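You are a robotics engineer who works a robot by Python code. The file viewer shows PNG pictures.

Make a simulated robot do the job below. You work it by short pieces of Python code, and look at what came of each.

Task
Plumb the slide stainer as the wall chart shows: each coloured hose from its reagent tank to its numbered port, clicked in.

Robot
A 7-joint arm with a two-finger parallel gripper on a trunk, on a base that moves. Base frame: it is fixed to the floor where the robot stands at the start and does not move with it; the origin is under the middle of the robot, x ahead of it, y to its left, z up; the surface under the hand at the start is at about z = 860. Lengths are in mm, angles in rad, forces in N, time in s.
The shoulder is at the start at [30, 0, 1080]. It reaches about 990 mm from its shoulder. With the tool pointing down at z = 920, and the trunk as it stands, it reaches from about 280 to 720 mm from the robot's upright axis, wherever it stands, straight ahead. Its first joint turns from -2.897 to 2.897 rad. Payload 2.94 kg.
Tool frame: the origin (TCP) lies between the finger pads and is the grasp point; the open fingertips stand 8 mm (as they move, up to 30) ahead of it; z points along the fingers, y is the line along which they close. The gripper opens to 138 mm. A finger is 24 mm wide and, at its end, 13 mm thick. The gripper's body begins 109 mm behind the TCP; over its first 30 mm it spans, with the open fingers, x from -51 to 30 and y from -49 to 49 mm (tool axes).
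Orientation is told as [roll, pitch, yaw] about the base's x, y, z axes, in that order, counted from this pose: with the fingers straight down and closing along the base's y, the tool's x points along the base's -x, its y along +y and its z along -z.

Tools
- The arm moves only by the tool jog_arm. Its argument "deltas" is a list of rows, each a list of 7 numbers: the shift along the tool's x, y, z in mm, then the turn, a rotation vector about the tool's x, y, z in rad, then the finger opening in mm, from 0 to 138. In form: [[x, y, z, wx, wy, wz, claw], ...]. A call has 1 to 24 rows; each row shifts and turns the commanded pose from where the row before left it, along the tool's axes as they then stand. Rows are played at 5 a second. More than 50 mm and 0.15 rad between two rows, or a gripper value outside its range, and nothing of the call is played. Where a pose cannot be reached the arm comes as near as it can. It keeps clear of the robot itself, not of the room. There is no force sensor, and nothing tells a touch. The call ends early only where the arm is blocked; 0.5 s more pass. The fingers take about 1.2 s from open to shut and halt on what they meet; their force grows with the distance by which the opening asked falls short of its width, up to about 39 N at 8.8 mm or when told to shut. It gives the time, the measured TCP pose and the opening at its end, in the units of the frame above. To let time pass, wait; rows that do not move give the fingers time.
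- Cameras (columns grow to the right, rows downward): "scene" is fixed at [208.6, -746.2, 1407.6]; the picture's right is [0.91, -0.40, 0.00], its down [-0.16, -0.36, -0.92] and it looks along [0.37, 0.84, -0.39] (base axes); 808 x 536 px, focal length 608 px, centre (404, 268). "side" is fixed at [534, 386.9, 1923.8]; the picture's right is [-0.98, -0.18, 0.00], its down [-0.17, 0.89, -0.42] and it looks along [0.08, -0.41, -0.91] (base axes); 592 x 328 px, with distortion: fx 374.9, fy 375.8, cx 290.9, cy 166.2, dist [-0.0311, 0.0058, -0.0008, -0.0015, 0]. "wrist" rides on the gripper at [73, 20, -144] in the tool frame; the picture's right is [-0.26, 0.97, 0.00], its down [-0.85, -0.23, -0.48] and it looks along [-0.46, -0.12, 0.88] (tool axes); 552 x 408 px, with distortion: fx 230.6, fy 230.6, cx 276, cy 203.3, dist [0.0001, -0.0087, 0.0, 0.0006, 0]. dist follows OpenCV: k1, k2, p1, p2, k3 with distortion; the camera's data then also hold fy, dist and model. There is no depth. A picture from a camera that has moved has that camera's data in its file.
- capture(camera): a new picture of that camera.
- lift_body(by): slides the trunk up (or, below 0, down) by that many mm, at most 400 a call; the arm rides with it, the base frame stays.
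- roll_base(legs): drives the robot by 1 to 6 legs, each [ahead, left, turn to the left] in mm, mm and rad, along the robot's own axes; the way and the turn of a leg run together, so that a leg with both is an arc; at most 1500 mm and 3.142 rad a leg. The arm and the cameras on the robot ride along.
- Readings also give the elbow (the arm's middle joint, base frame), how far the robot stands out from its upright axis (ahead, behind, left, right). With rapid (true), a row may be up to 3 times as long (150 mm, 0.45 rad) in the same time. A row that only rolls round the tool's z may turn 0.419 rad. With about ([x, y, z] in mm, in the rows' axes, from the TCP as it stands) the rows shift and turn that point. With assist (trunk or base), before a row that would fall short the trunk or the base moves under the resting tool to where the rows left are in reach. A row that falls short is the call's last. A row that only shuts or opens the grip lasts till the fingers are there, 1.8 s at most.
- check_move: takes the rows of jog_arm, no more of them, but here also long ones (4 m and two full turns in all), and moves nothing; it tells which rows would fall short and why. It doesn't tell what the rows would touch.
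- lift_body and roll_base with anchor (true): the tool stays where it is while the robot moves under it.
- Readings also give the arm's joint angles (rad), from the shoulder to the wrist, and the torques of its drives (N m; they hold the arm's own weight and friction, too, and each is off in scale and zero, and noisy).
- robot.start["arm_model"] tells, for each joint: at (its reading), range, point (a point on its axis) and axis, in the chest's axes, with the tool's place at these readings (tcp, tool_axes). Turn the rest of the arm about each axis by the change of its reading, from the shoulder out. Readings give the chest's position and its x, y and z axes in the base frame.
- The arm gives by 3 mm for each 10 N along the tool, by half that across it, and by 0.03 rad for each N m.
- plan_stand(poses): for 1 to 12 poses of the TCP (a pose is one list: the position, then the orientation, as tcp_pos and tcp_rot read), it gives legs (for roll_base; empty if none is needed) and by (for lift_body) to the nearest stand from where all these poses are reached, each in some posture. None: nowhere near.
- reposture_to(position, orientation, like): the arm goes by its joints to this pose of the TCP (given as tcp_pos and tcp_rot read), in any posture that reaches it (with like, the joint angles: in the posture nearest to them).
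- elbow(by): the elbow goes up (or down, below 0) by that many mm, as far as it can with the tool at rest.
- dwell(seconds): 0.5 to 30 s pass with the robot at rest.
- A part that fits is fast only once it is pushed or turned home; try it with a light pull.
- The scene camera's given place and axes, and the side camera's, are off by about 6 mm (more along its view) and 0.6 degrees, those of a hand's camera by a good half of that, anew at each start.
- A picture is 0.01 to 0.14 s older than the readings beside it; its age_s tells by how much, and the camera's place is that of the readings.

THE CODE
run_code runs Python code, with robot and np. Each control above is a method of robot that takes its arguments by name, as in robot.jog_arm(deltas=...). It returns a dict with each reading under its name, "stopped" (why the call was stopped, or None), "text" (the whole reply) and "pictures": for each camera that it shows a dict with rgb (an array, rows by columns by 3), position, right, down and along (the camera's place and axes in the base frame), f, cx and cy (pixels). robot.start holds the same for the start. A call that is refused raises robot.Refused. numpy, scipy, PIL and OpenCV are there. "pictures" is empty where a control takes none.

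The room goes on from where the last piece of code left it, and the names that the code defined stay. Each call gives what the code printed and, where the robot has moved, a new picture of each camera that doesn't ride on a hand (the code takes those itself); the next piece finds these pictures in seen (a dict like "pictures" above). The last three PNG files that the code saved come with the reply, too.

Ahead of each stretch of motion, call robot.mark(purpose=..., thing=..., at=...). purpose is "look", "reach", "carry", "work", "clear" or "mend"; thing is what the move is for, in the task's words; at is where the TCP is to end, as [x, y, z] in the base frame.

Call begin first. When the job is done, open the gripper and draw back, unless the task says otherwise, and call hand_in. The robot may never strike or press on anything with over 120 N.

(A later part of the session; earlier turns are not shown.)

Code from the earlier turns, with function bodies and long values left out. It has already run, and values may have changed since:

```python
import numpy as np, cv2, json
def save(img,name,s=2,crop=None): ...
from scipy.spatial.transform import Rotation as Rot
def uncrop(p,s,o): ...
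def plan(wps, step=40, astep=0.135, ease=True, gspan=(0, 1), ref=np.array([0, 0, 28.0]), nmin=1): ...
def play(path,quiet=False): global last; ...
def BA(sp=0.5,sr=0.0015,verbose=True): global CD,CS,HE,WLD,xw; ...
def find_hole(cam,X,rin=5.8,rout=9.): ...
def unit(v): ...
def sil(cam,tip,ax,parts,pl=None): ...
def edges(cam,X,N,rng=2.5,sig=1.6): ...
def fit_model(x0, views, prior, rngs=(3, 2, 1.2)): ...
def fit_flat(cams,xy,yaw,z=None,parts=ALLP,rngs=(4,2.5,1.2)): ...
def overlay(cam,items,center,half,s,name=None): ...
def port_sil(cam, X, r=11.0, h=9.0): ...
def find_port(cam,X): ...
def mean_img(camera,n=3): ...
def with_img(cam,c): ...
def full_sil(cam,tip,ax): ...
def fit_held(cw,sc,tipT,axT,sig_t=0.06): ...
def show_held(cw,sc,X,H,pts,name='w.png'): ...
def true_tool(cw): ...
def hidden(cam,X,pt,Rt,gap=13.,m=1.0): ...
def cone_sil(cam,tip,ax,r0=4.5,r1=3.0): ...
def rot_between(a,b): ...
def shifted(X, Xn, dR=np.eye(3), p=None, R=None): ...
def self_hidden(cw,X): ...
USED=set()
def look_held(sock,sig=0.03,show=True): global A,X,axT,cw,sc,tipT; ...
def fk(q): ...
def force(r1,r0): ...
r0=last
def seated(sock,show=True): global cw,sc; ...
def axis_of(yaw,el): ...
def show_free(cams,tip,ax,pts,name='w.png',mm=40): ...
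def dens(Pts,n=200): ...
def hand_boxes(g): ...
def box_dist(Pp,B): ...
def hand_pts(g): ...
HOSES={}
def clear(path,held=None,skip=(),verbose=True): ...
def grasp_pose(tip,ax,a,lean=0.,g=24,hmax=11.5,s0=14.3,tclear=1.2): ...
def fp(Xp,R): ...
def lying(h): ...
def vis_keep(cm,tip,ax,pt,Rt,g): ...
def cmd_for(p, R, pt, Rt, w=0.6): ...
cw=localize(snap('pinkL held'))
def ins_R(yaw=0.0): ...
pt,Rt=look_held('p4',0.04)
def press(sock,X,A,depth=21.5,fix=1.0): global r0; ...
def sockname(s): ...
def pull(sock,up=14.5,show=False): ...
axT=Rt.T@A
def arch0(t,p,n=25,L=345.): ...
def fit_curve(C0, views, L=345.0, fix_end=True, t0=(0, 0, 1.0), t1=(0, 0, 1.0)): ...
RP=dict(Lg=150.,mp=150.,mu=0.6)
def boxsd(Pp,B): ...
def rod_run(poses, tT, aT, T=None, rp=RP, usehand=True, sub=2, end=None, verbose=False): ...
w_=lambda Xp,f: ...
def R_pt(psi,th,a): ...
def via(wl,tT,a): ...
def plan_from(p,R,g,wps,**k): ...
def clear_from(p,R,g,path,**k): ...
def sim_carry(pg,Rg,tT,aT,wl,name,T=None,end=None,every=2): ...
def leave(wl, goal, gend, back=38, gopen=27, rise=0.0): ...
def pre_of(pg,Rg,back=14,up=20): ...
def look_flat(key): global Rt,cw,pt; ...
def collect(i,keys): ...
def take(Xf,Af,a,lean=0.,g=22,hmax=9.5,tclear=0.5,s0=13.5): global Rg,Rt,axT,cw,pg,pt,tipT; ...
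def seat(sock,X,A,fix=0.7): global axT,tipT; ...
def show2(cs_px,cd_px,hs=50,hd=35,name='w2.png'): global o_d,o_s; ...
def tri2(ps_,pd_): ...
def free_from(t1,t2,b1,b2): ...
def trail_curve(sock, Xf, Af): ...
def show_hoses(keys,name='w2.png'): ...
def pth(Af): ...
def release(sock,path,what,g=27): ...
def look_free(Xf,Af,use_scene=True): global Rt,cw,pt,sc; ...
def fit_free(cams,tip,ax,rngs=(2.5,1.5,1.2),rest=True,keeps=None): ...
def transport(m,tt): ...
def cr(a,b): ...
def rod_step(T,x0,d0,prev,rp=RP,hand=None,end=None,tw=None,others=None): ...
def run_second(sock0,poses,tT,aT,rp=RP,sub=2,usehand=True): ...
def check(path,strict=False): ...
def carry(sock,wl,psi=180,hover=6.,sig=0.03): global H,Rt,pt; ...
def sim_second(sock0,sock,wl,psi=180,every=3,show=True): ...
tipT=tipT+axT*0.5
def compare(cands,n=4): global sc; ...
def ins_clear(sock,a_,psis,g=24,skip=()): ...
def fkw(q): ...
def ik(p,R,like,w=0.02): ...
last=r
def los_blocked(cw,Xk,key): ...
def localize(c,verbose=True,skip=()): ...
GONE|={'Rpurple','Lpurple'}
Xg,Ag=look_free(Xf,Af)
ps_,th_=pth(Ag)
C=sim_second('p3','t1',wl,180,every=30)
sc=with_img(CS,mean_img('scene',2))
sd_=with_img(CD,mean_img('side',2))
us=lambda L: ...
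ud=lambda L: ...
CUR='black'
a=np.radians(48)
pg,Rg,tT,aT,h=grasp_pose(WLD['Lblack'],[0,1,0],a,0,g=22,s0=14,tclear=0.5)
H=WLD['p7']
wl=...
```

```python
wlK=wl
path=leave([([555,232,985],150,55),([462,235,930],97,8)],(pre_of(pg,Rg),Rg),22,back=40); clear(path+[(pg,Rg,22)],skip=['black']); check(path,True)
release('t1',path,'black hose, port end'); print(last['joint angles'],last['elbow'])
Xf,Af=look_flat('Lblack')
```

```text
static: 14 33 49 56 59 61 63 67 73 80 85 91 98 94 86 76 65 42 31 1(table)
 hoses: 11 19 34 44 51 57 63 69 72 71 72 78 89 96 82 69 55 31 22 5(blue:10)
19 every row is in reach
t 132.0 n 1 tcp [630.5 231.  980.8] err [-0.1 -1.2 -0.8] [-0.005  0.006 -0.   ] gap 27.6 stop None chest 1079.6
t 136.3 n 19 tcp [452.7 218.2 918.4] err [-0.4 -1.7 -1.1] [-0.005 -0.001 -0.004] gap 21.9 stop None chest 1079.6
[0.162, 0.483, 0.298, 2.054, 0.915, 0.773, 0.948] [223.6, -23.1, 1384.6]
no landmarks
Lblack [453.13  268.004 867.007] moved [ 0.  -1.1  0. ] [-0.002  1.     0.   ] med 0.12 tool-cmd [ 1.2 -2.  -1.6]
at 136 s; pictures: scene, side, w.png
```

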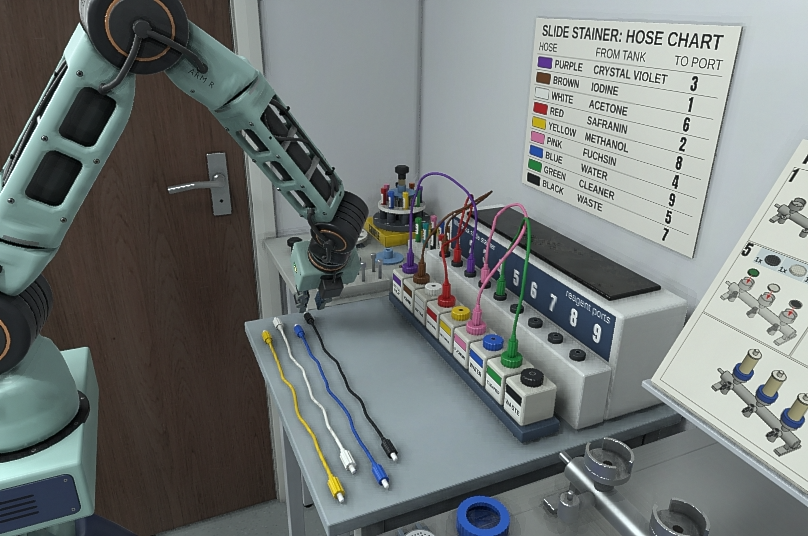

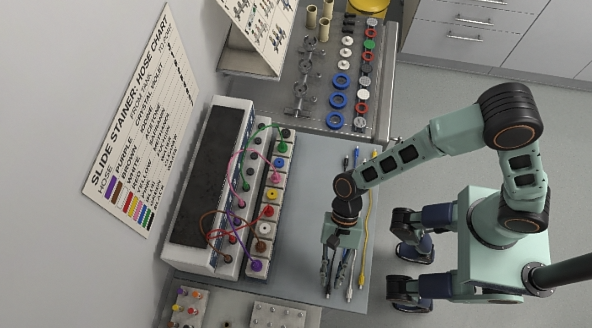

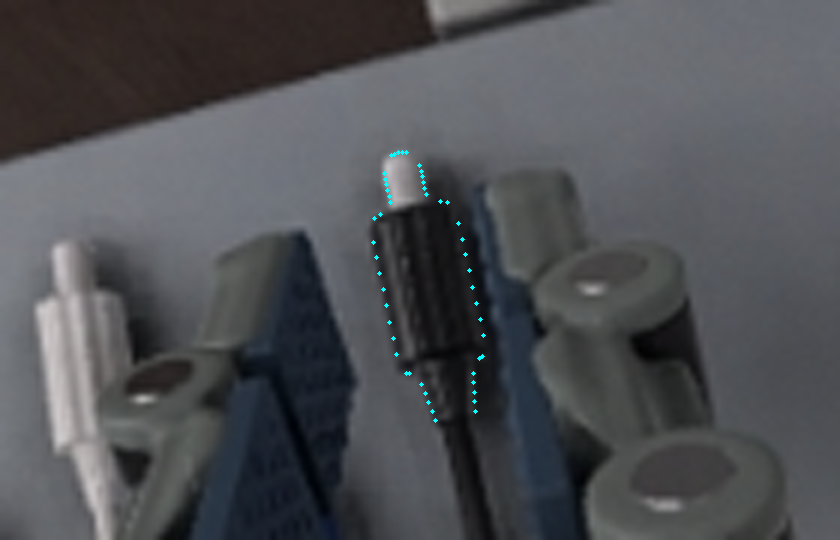

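```python
take(Xf,Af,a,g=22,tclear=0.1,s0=14)
assert 11.5<last['finger_gap']<14.5
GONE|={'Rblack','Lblack'}; del HOSES['black']
carry('p7',wlK,psi=180); save(cw['rgb'],'w2.png',2)
```

```text
h 6.3
 static: 25 15 5(table) 1(table)
 hoses: 17 9(blue:10) 6(blue:10) 5(blue:10)
t 138.3 n 1 tcp [452.1 226.5 889.8] err [-0.3 -2.4  0.1] [ 0.002 -0.002 -0.006] gap 12.8 stop None chest 1079.6
loc Lwhite:0.4 [ 0.294  0.672  0.184  0.001 -0.    -0.   ]
in hand [15.7  0.6 42.4] [ 0.737 -0.002  0.676] planned [15.9  0.  43.4]
slip [-0.84  0.82 -0.21  0.   -0.02]
 static: 12 39 67 85 101 115 126 134 138 136 132 128 124 118 109 98 87 73 57 44 39 22 13
 hoses: 13 33 58 78 98 116 131 135 131 129 125 120 118 106 97 92 89 66 42 26 15 11 6(green:13)
23 every row is in reach
t 143.4 n 23 tcp [ 702.2  -69.9 1009. ] err [-0.9 -2.4  0. ] [-0.005  0.005 -0.003] gap 12.8 stop None chest 1079.6
[-0.145, 0.471, -0.367, 1.815, -1.745, -0.244, 1.745]
loc t5:0.0 p6:0.1 t7:0.1 p7:0.1 p8:0.1 [ 0.857  0.99   1.133  0.001 -0.002 -0.   ]
p7 tip-hole [ 3.31 -2.58  4.33] axis [ 0.003 -0.026 -1.   ] slip [ 0.79  0.57 -1.44 -0.01 -0.02] sd [0.81 0.03] tool-cmd [ 1.8 -3.3 -0.8]
by grasp [ 1.65 -2.54  5.12] [-0.005 -0.004 -1.   ]
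at 144 s; pictures: scene, side, w.png, w2.png
```

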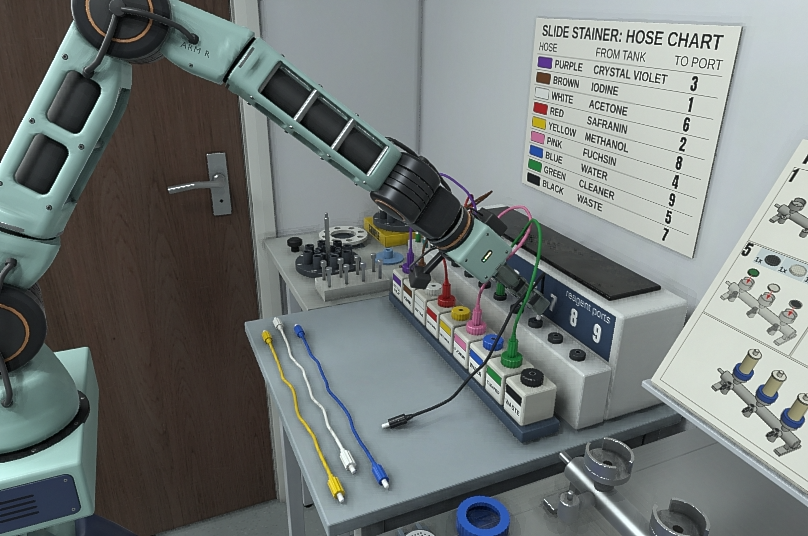

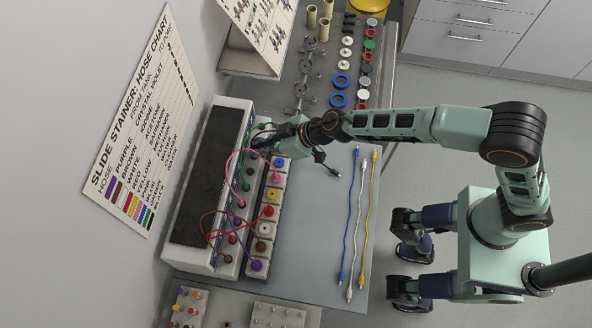

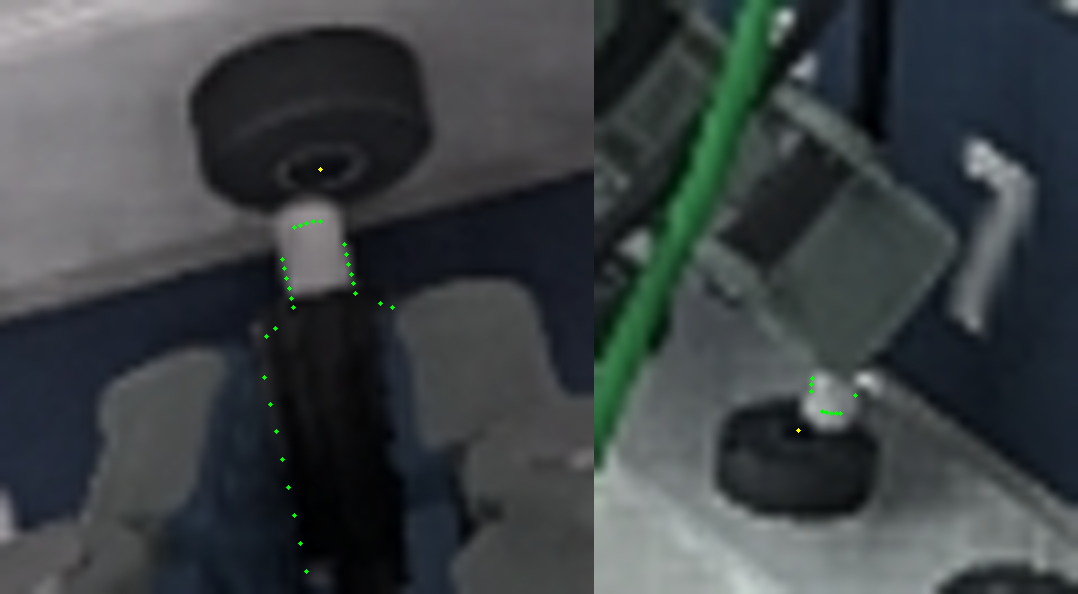

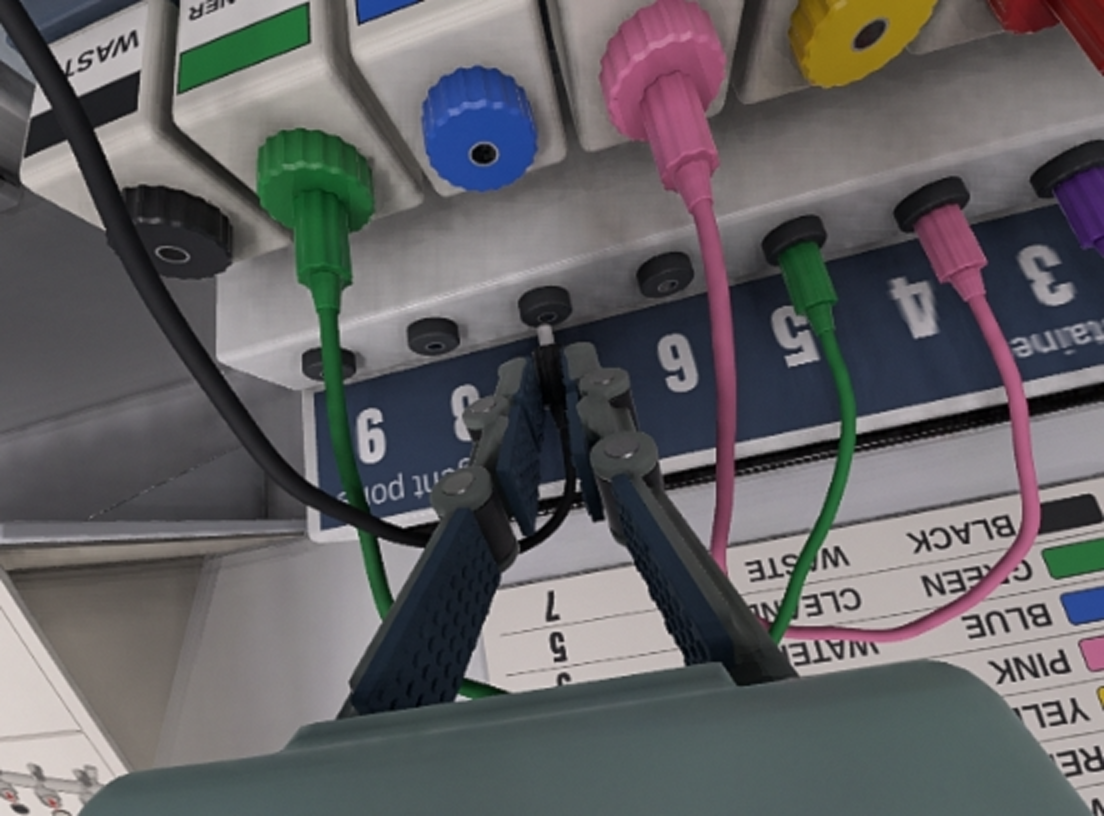

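```python
tipT=tipT+axT*2.5
X,A,x,sd,pts=fit_held(cw,sc,tipT,axT,0.03); print(X-H,A,x,sd); show_held(cw,sc,X,H,pts,'w2.png'); print(pt+Rt@tipT-H)
compare([(X-H,A),(pt+Rt@tipT-H,Rt@axT)])
```

```text
[ 3.275 -2.599  2.26 ] [-0.024 -0.012 -1.   ] [ 0.362  0.187 -2.187  0.019 -0.008] [0.157 0.128 0.747 0.029 0.006]
[ 1.634 -2.551  2.623]
at 144 s; pictures: w2.png, w.png
```

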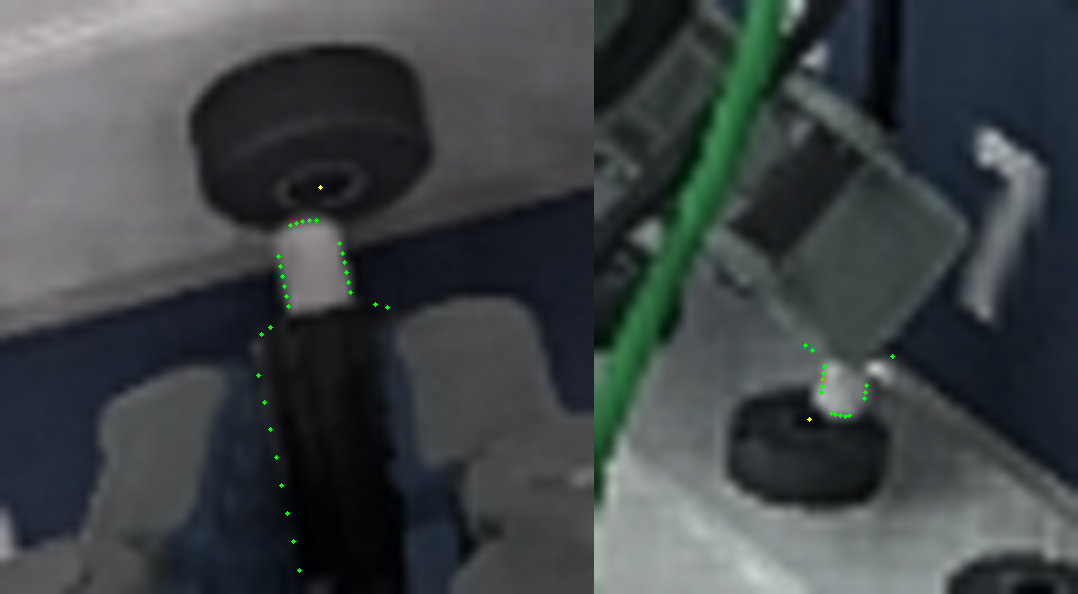

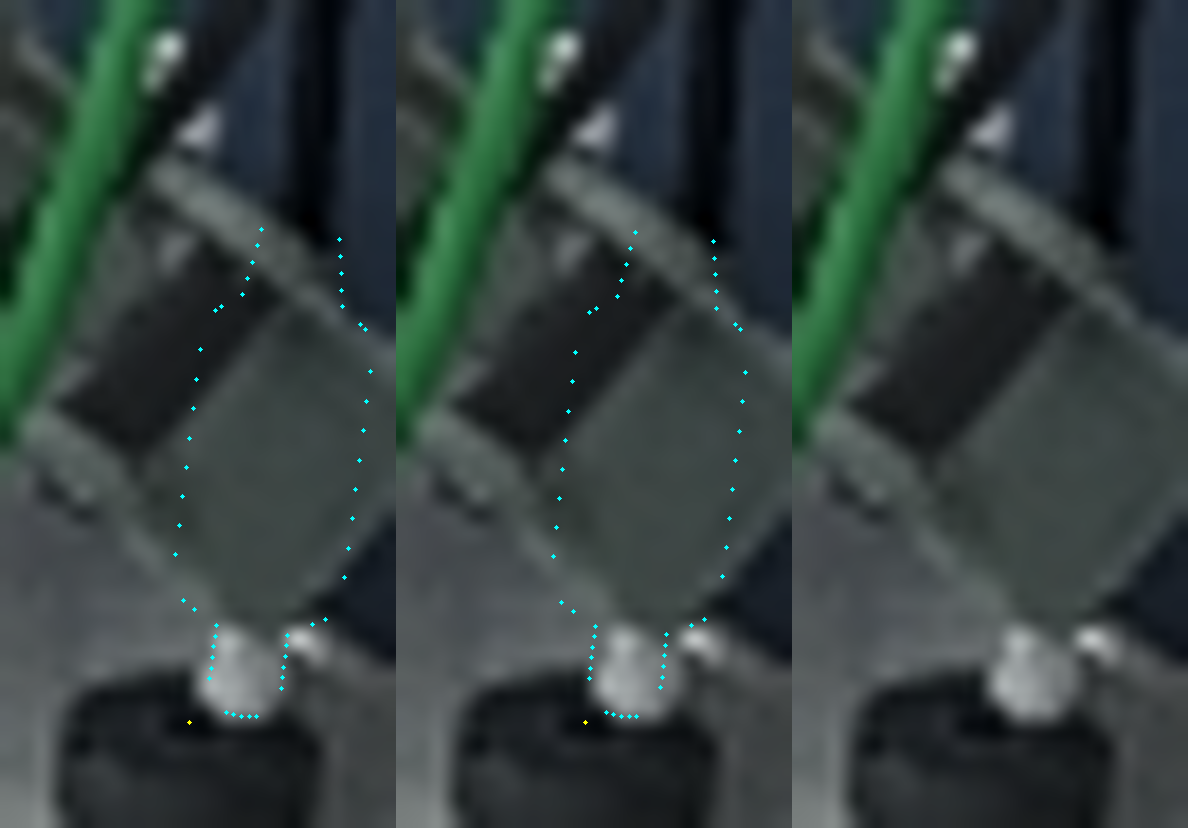

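```python
def press(sock,X,A,depth=21.5,fix=1.0):
    global r0
    H=WLD[sock]; r0=last; dR=Rot.from_rotvec(Rot.from_matrix(rot_between(unit(A),np.array([0,0,-1.]))).as_rotvec()*fix).as_matrix()
    z0=(X-H)[2]; zs=[min(z0,max(2.5,z0-5)),-1.,-7,-13,-18.5,-depth]
    path=[]
    for z in zs:
        q,Q=shifted(X,H+[-0.15+min(0,z+6)*0.03,0,z],dR); path.append((q,Q,0))
    robot.mark(purpose='work',thing='press the %s plug home in %s'%(CUR,sockname(sock)),at=list(path[-1][0]+[0,0,10]))
    play(path); print('force',force(last,r0)[0]); USED.add(sock)
    return seated(sock)
seat('p7',H+[2.8,-2.55,2.3],unit([-0.04,-0.012,-1]))
sc=with_img(CS,mean_img('scene',2)); sd_=with_img(CD,mean_img('side',2)); show2((410,405),(325,165))
save(sc['rgb'],'s.png',5,(440,190,600,400))
```

```text
t 145.3 n 6 tcp [697.4 -67.8 994.6] err [-1.1 -2.5 10.1] [-0.004 -0.017 -0.003] gap 12.8 stop None chest 1080.0
force [ 1.3 -2.2 14.7]
p7 tip by tool [ -0.1   0.2 -10.8] tool-cmd [ 1.5 -3.   9.4]
t 146.3 n 2 tcp [698.1 -68.5 994.9] err [-0.9 -3.2 -4.1] [-0.005  0.007 -0.004] gap 12.8 stop None chest 1081.3
force [ 2.7 -1.7 -5.6]
p7 tip by tool [ -0.3   0.2 -10.8] tool-cmd [ 1.8 -3.1 -4.6]
HOLDS
at 146 s; pictures: scene, side, w.png, w2.png, s.png
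```

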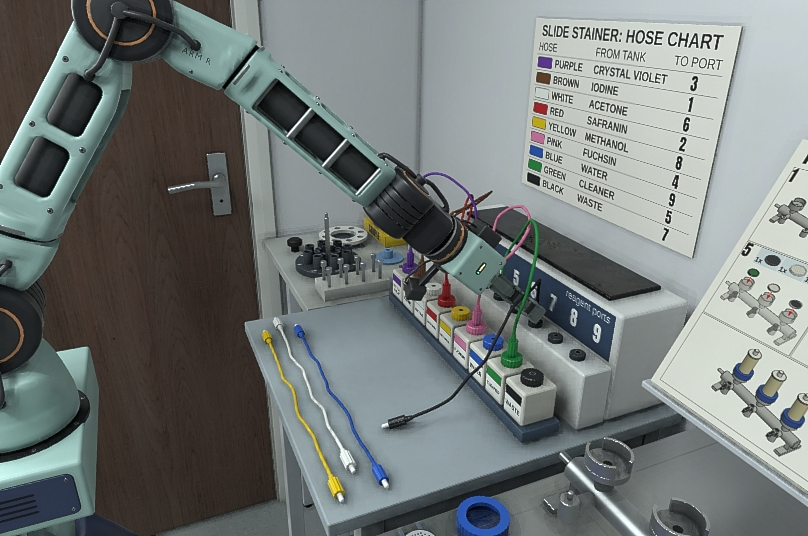

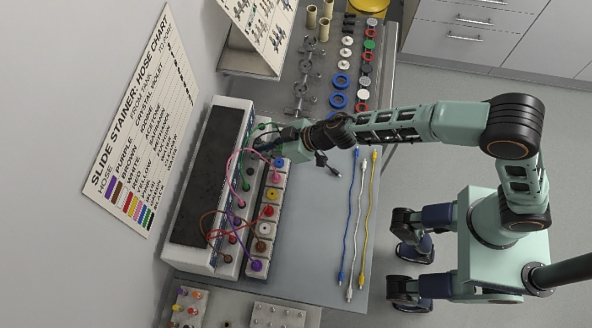

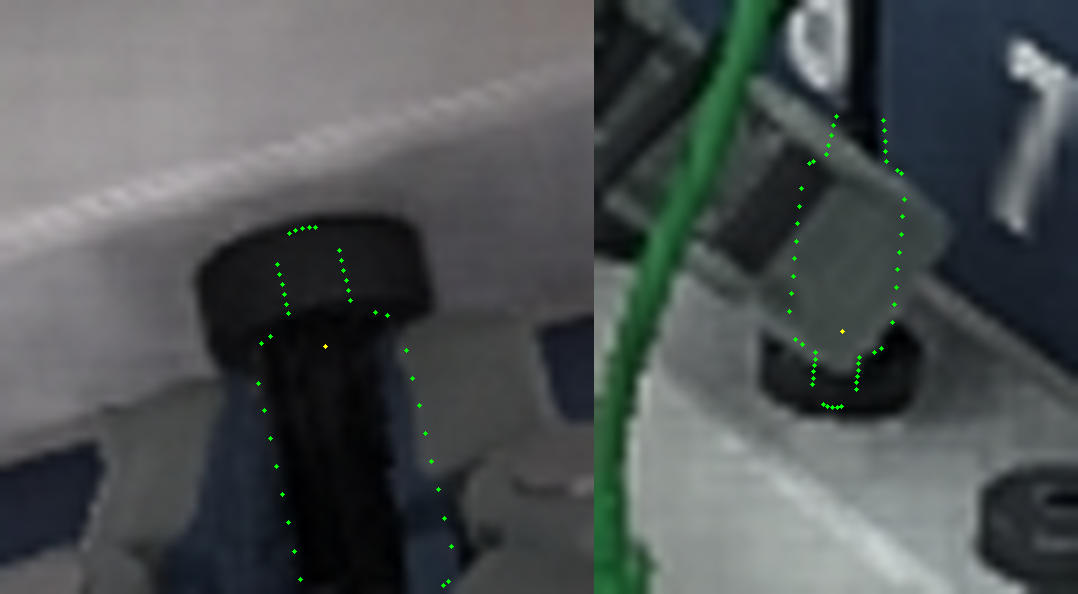

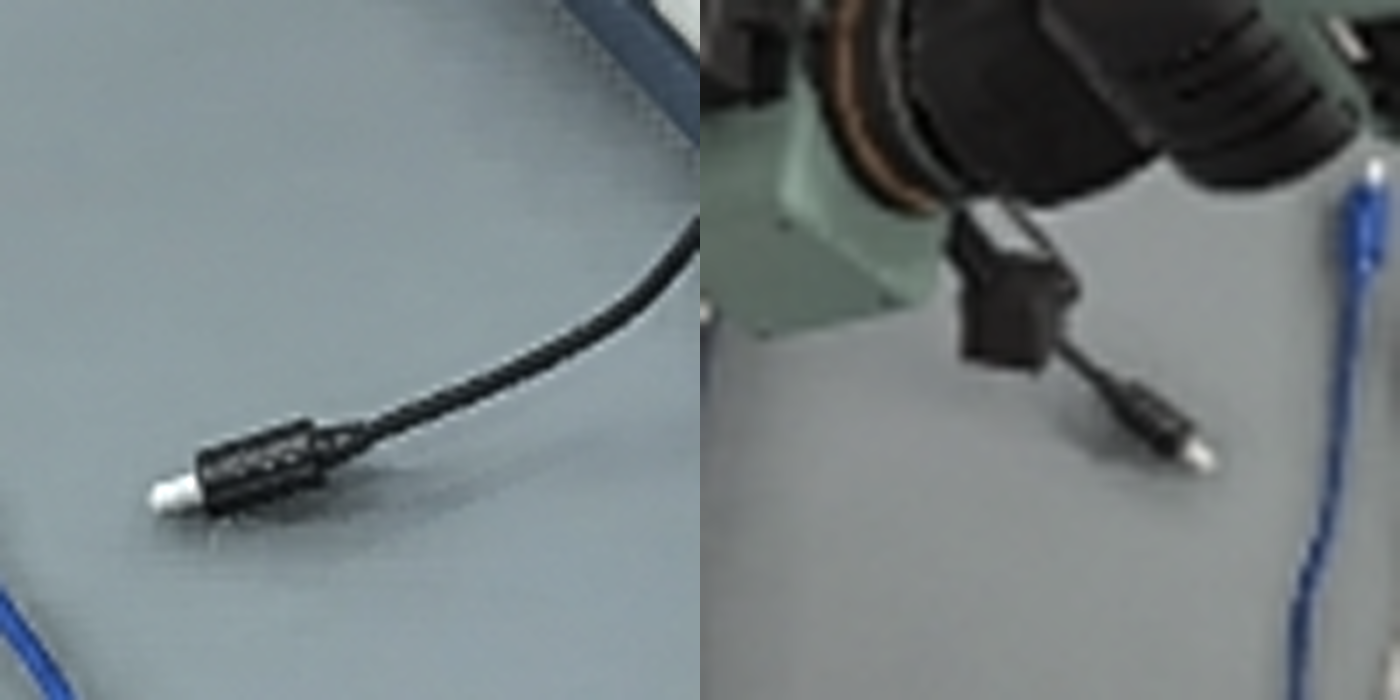

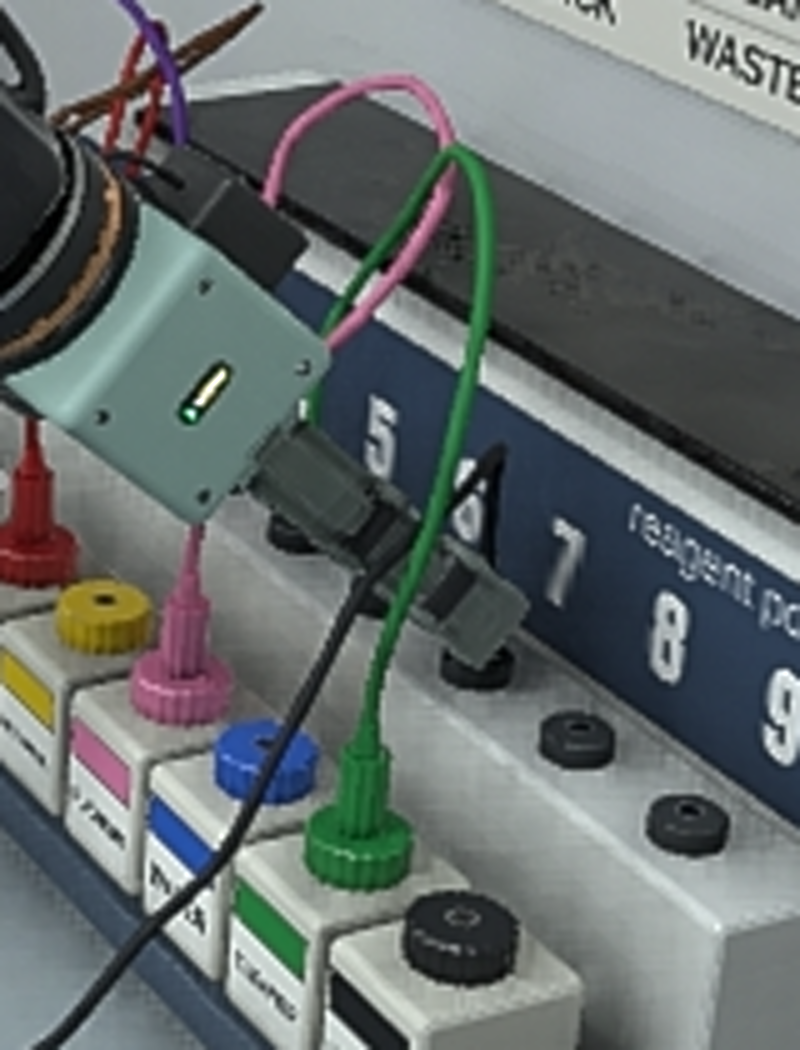

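```python
sc=with_img(CS,mean_img('scene',2)); sd_=with_img(CD,mean_img('side',2)); show2((410,405),(325,165))
```

```text
at 146 s; pictures: w2.png
```

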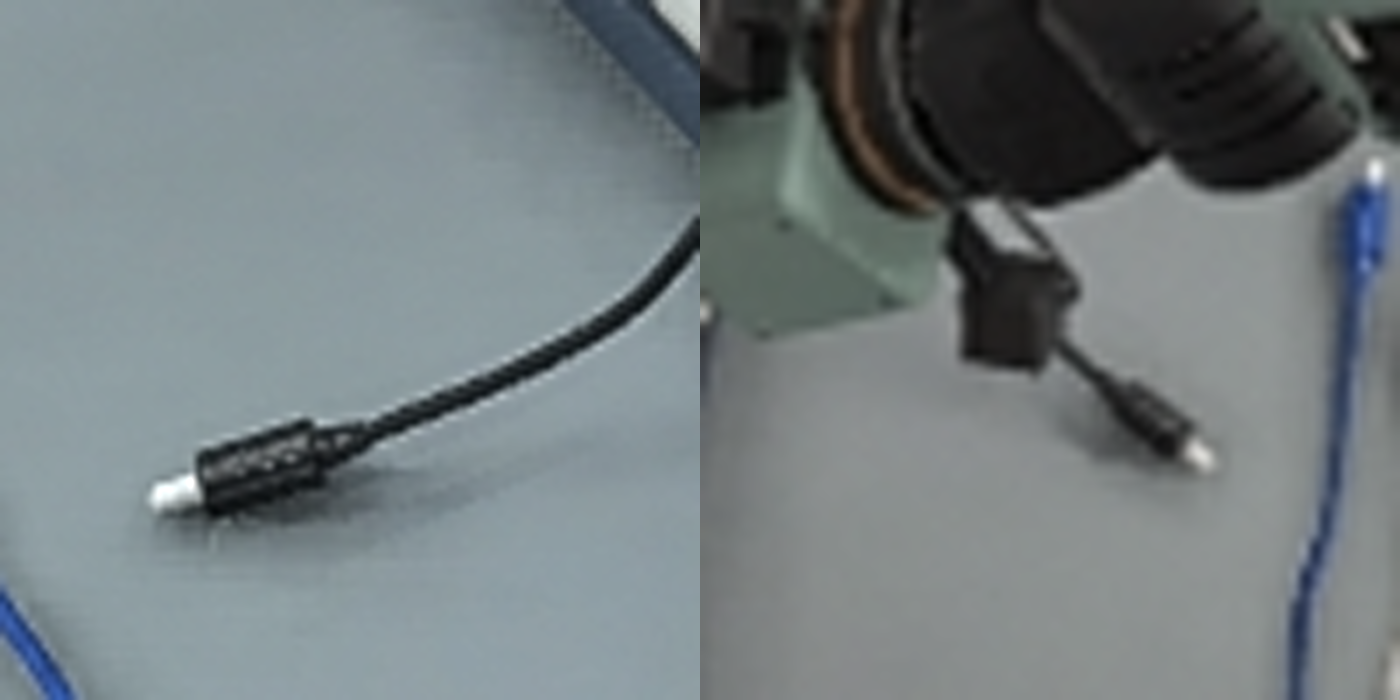

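```python
Xf,Af=free_from((150,498),(1215,466),(378,432),(1105,385))
save(sc['rgb'],'sc.png',2); save(sd_['rgb'],'sd.png',2)
```

```text
[461.2 -93.4 863.6] [ 501.2 -108.6  878. ] 45.1
[462.5 -94.1 863.2] [-0.882  0.338 -0.327] psi 159.0 th 19.0 [ 0.27  0.01  0.01 -0.22 -0.01 -0.09 -0.37]
at 146 s; pictures: w.png, sc.png, sd.png
```

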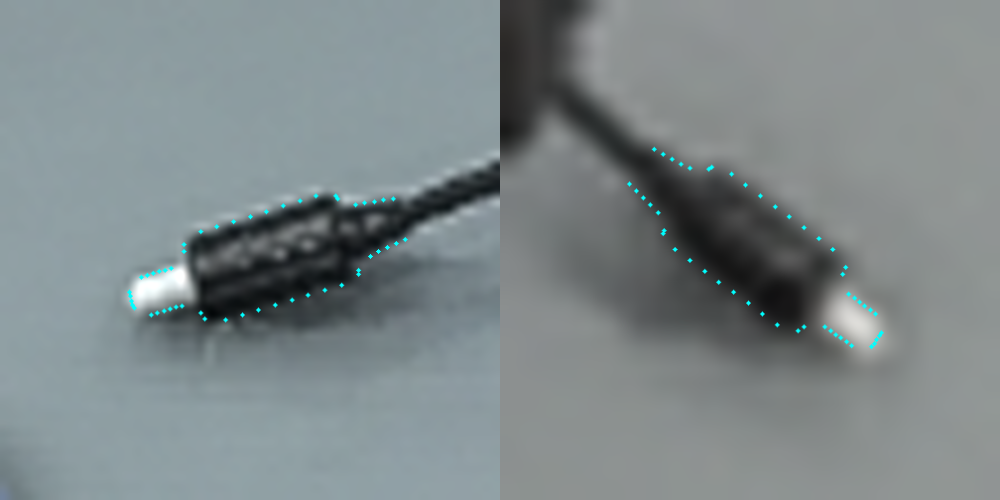

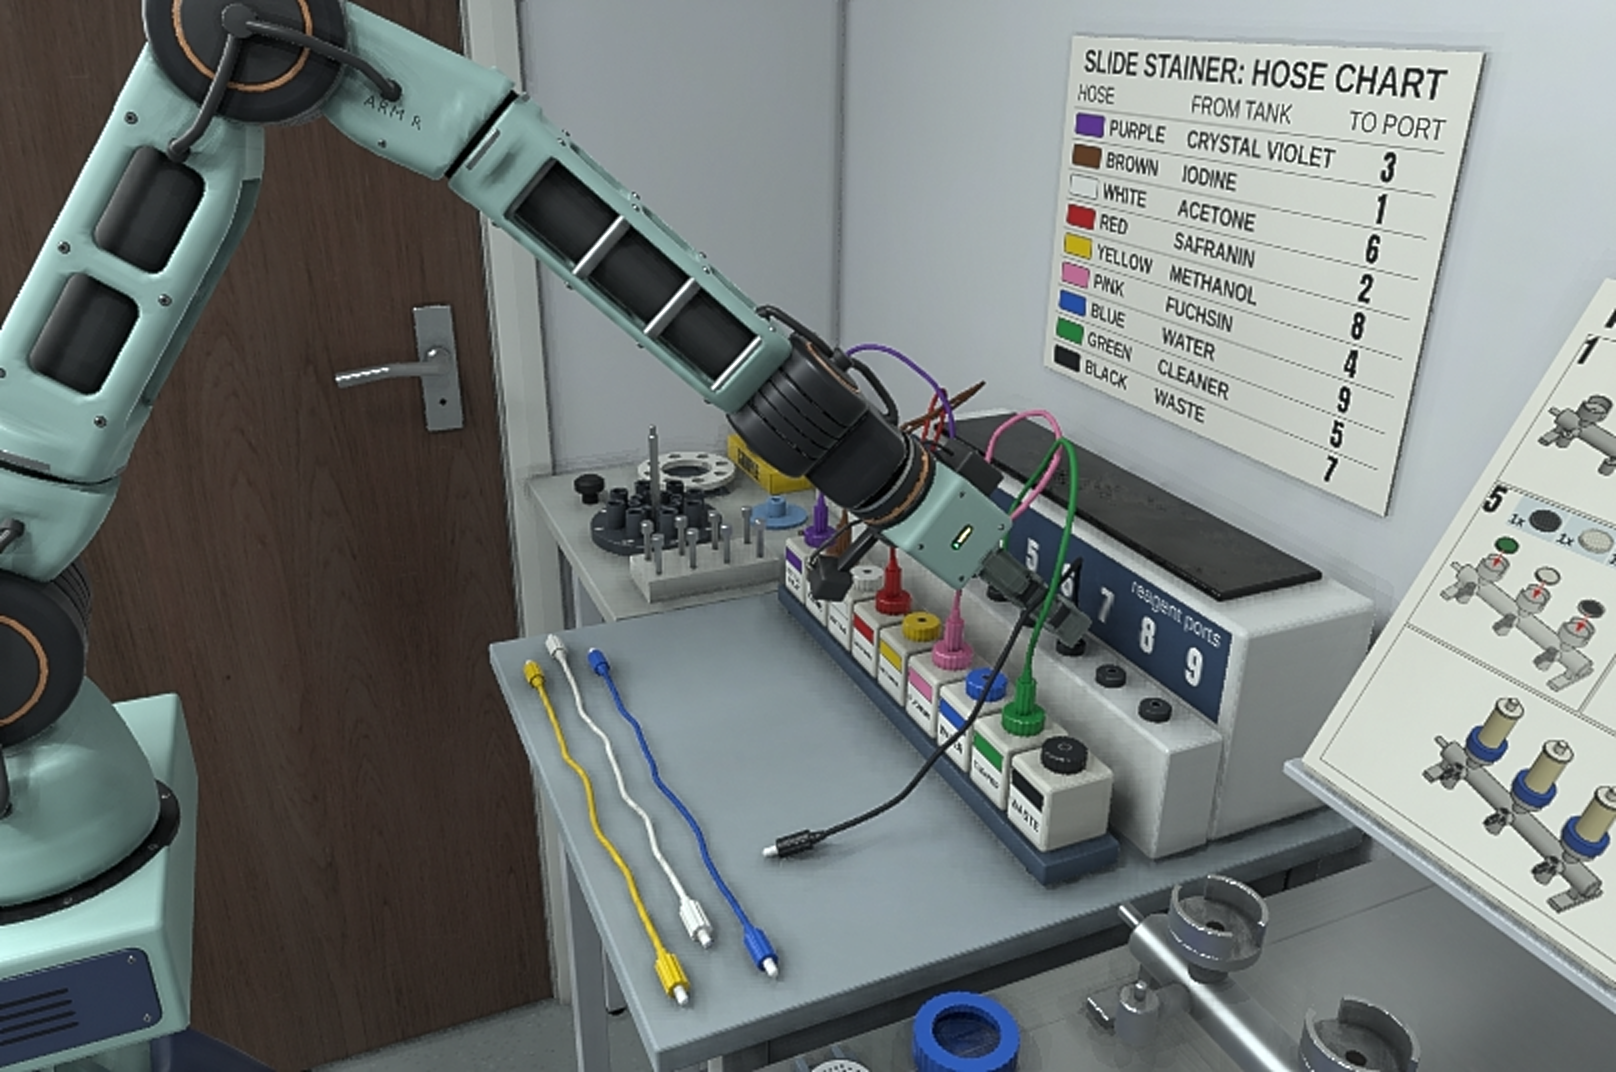

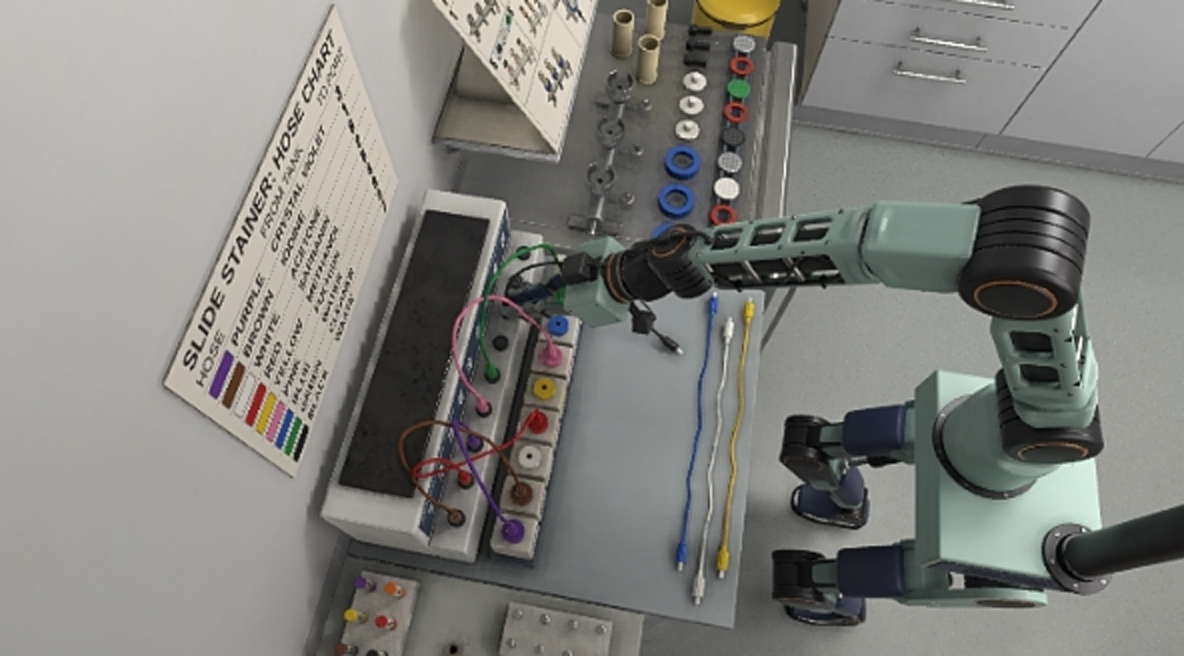

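```python
HOSES['black']=trail_curve('p7',Xf,Af)[0]; print(HOSES['black'][::5].round(0))
a=np.radians(45)
pg,Rg,tT,aT,h=grasp_pose(Xf,Af,a,0,g=22,s0=14,hmax=8,tclear=1.5); print(pg,h)
path=leave([((610,-68,1020),176,78),((520,-85,960),165,42)],(pre_of(pg,Rg,30,5),Rg),22,back=50)
clear(path); check(path)
for q,Q,g in path: print((q+Q[:,2]*28).round(0),Q[:,2].round(2),round(g))
```

```text
[[ 724.  -69.  997.]
 [ 717.  -75. 1025.]
 [ 699.  -91. 1041.]
 [ 677. -110. 1042.]
 [ 655. -127. 1031.]
 [ 636. -138. 1012.]
 [ 618. -145.  989.]
 [ 602. -146.  965.]
 [ 585. -143.  941.]
 [ 566. -137.  919.]
 [ 545. -128.  901.]
 [ 522. -118.  886.]]
[ 493.108 -105.812  895.111] 8.0
 static: 24 45 60 67 78 81 82 86 88 85 66 45 37
 hoses: 3(pink:6) 4(pink:6) 17 32 51 60 66 66 61 52 39 23 18
13 every row is in reach
[707. -65. 997.] [ 0.76  0.01 -0.66] 27
[ 676.  -66. 1015.] [ 0.74  0.   -0.68] 27
[ 641.  -66. 1019.] [ 0.65 -0.02 -0.76] 26
[ 611.  -68. 1020.] [ 0.55 -0.04 -0.84] 25
[ 588.  -70. 1016.] [ 0.44 -0.04 -0.9 ] 24
[ 568.  -73. 1007.] [ 0.33 -0.03 -0.94] 24
[550. -76. 993.] [ 0.21 -0.02 -0.98] 24
[534. -80. 978.] [ 0.09 -0.01 -1.  ] 24
[522. -84. 962.] [-0.03  0.01 -1.  ] 24
[511. -89. 946.] [-0.15  0.05 -0.99] 24
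[502. -96. 929.] [-0.26  0.09 -0.96] 23
[ 496. -103.  909.] [-0.37  0.14 -0.92] 22
[ 494. -105.  902.] [-0.41  0.16 -0.9 ] 22
at 146 s; pictures: scene, side
```

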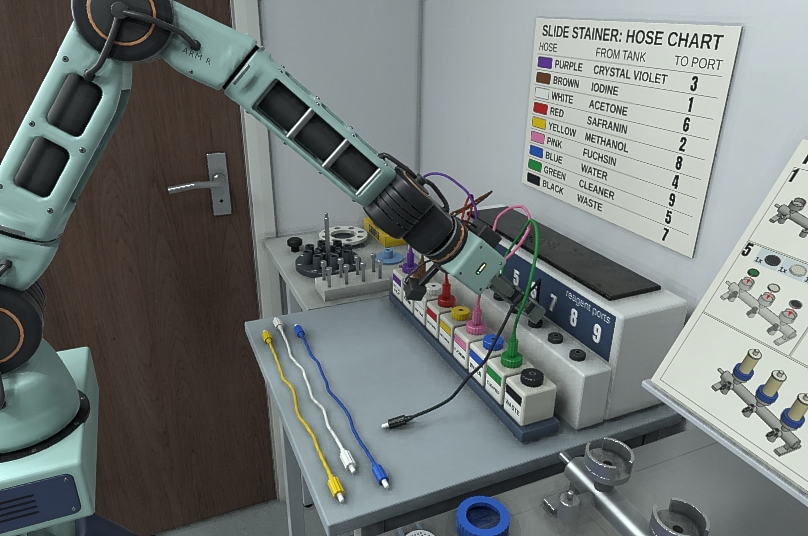

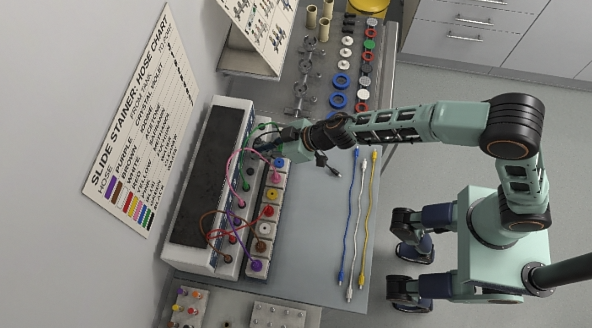

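```python
path=leave([((610,-66,1030),176,78),((522,-85,968),165,42)],(pre_of(pg,Rg,30,5),Rg),22,back=52)
clear(path); check(path,True)
release('p7',path,"black hose's free plug"); print(last['joint angles'])
Xg,Ag=look_free(Xf,Af)
```

```text
static: 24 46 65 75 86 89 88 89 90 92 70 46 37
 hoses: 4(pink:6) 4(pink:6) 16 33 53 64 70 70 65 56 42 24 18
13 every row is in reach
t 147.6 n 1 tcp [696.6 -67.6 997.2] err [-2.4 -2.3 -1.8] [-0.002  0.001 -0.002] gap 27.9 stop None chest 1080.5
t 151.5 n 13 tcp [ 503.8 -111.5  927.1] err [-1.5 -2.   0. ] [0.004 0.002 0.002] gap 22.0 stop None chest 1080.3
[-0.286, 1.056, -1.063, 1.276, -2.402, -1.726, 2.756]
loc Ryellow:0.3 Rwhite:0.6 Rblue:0.0 [-0.35   0.626  0.158  0.001  0.001 -0.   ]
[461.4 -94.7 862.8] [-0.875  0.331 -0.353] moved [-1.1 -0.6 -0.4] [ 0.01 -0.01 -0.03] sd [ 0.27  0.01  0.01 -0.   -0.    0.72 -0.7 ] tool-cmd [-1.7 -2.2 -1.2]
at 151 s; pictures: scene, side, w.png
```

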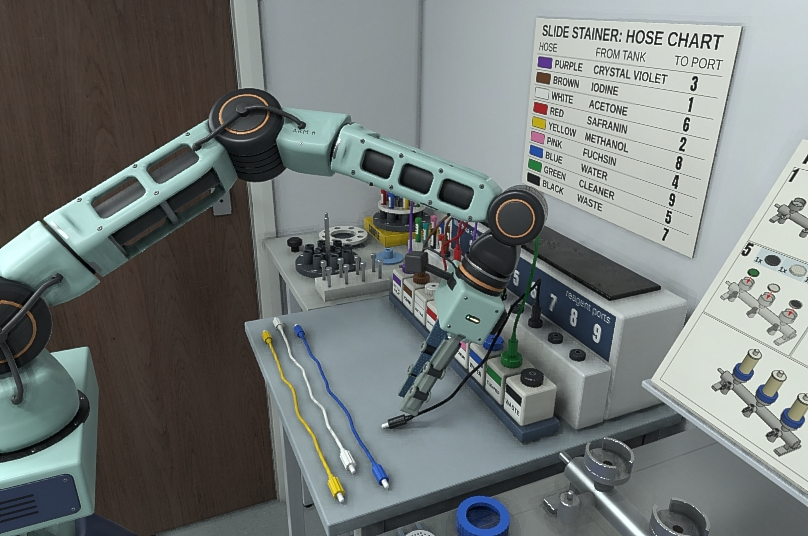

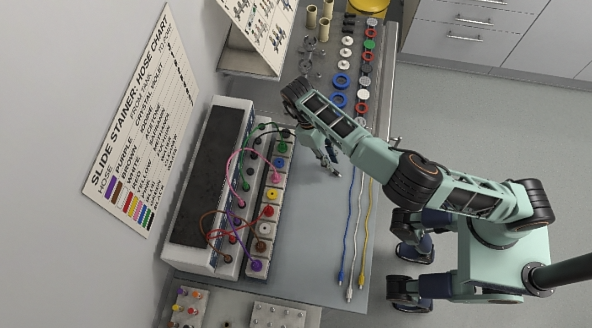

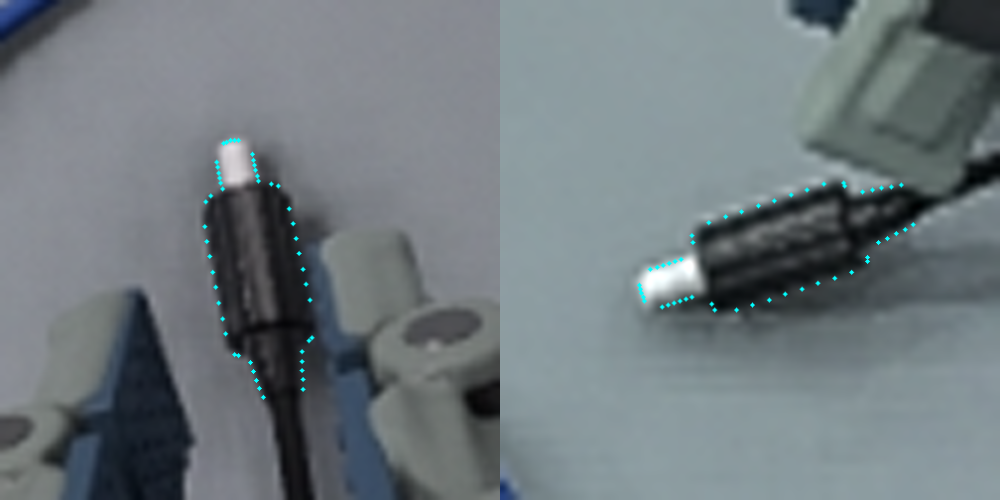

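```python
pg_,Rg_,_,_,h=grasp_pose(Xg,Ag,a,0,g=22,s0=14,hmax=8,tclear=1.5); check(plan([(*cmd_for(pg_,Rg_,pt,Rt,0.7),22)],step=15),True)
take(Xg,Ag,a,g=22,hmax=8,tclear=1.5,s0=14); print(last['joint angles'],last['finger_gap'])
HOSES.pop('black',None)
wl=[((478,-104,900),162,30),((540,-140,955),172,62),((615,-167,975),180,86)]
Pb=sim_second('p7','t9',wl,180,every=2)
```

```text
4 every row is in reach
h 8.0
 static: 31 21 10(table) 6(table)
 hoses: 28 29 31 33
t 153.4 n 1 tcp [ 490.4 -105.9  897.2] err [-2.1 -1.8  0.8] [ 0.001 -0.002 -0.004] gap 13.8 stop None chest 1080.3
loc Ryellow:0.4 Rwhite:0.3 Rblue:0.1 [-0.733 -0.453  0.978 -0.001  0.002 -0.   ]
in hand [15.8  0.2 42.5] [ 0.708 -0.004  0.706] planned [15.6  0.  43. ]
slip [ 0.52 -0.02 -1.52 -0.    0.  ]
[-0.344, 1.059, -1.065, 1.401, -2.377, -1.614, 2.724] 13.8
 static: 13 33 53 68 80 75 68 58 39 14 5(cap9) -6(cap9)
 hoses: 42 58 72 85 99 85 70 56 41 27 21 21
0 [462. -93. 864.] tw 1 top [ 686. -103. 1046.] [(0, 'green')]
2 [ 482. -106.  905.] tw 6 top [ 690. -117. 1069.] [(16, 'green')]
4 [ 508. -123.  935.] tw -5 top [ 675. -138. 1095.] []
6 [ 539. -140.  955.] tw -14 top [ 669. -134. 1119.] []
8 [ 580. -158.  970.] tw -9 top [ 677. -123. 1137.] []
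10 [ 639. -169.  962.] tw 13 top [ 686. -118. 1141.] []
12 [ 651. -169.  936.] tw 19 top [ 680. -124. 1129.] [(18, 'green')]
at 153 s; pictures: scene, side, w.png
```

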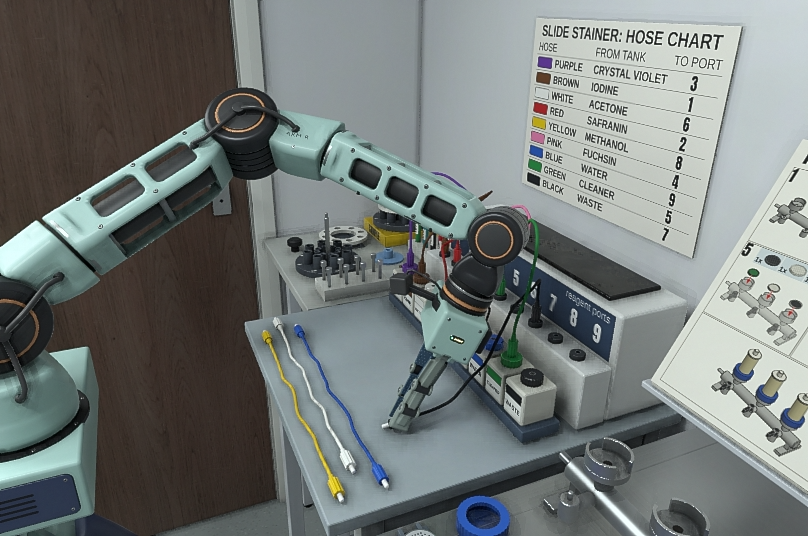

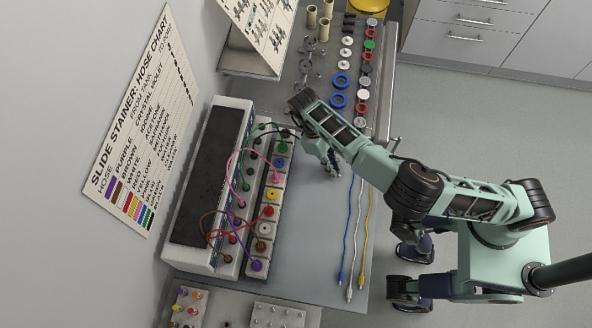

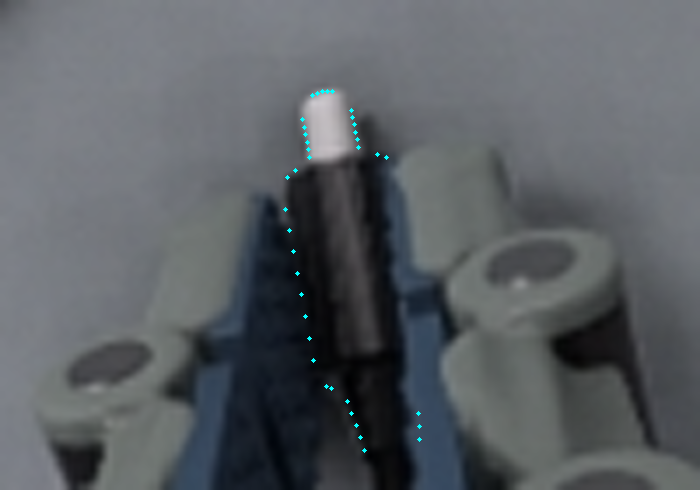

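```python
carry('t9',wl,psi=180,sig=0.03)
```

```text
static: 13 33 53 68 80 75 68 58 39 14 5(cap9)
 hoses: 43 58 72 85 99 84 70 56 40 27 20
11 every row is in reach
t 156.2 n 11 tcp [ 631.1 -170.4  994. ] err [-0.6 -2.6 -0.9] [-0.004  0.004 -0.005] gap 13.8 stop None chest 1080.0
[-0.316, 0.532, -0.887, 1.948, -1.518, -0.627, 1.464]
loc t5:0.0 p6:0.1 t7:0.2 t9:0.6 [ 0.887  0.556  0.438 -0.    -0.     0.002]
t9 tip-hole [ 1.82 -2.61  5.11] axis [-0.008  0.007 -1.   ] slip [-0.97  0.16  0.17  0.    0.01] sd [0.48 0.02] tool-cmd [ 2.3 -3.9 -1.8]
by grasp [ 2.07 -3.06  4.14] [-0.005 -0.003 -1.   ]
at 156 s; pictures: scene, side, w.png
```

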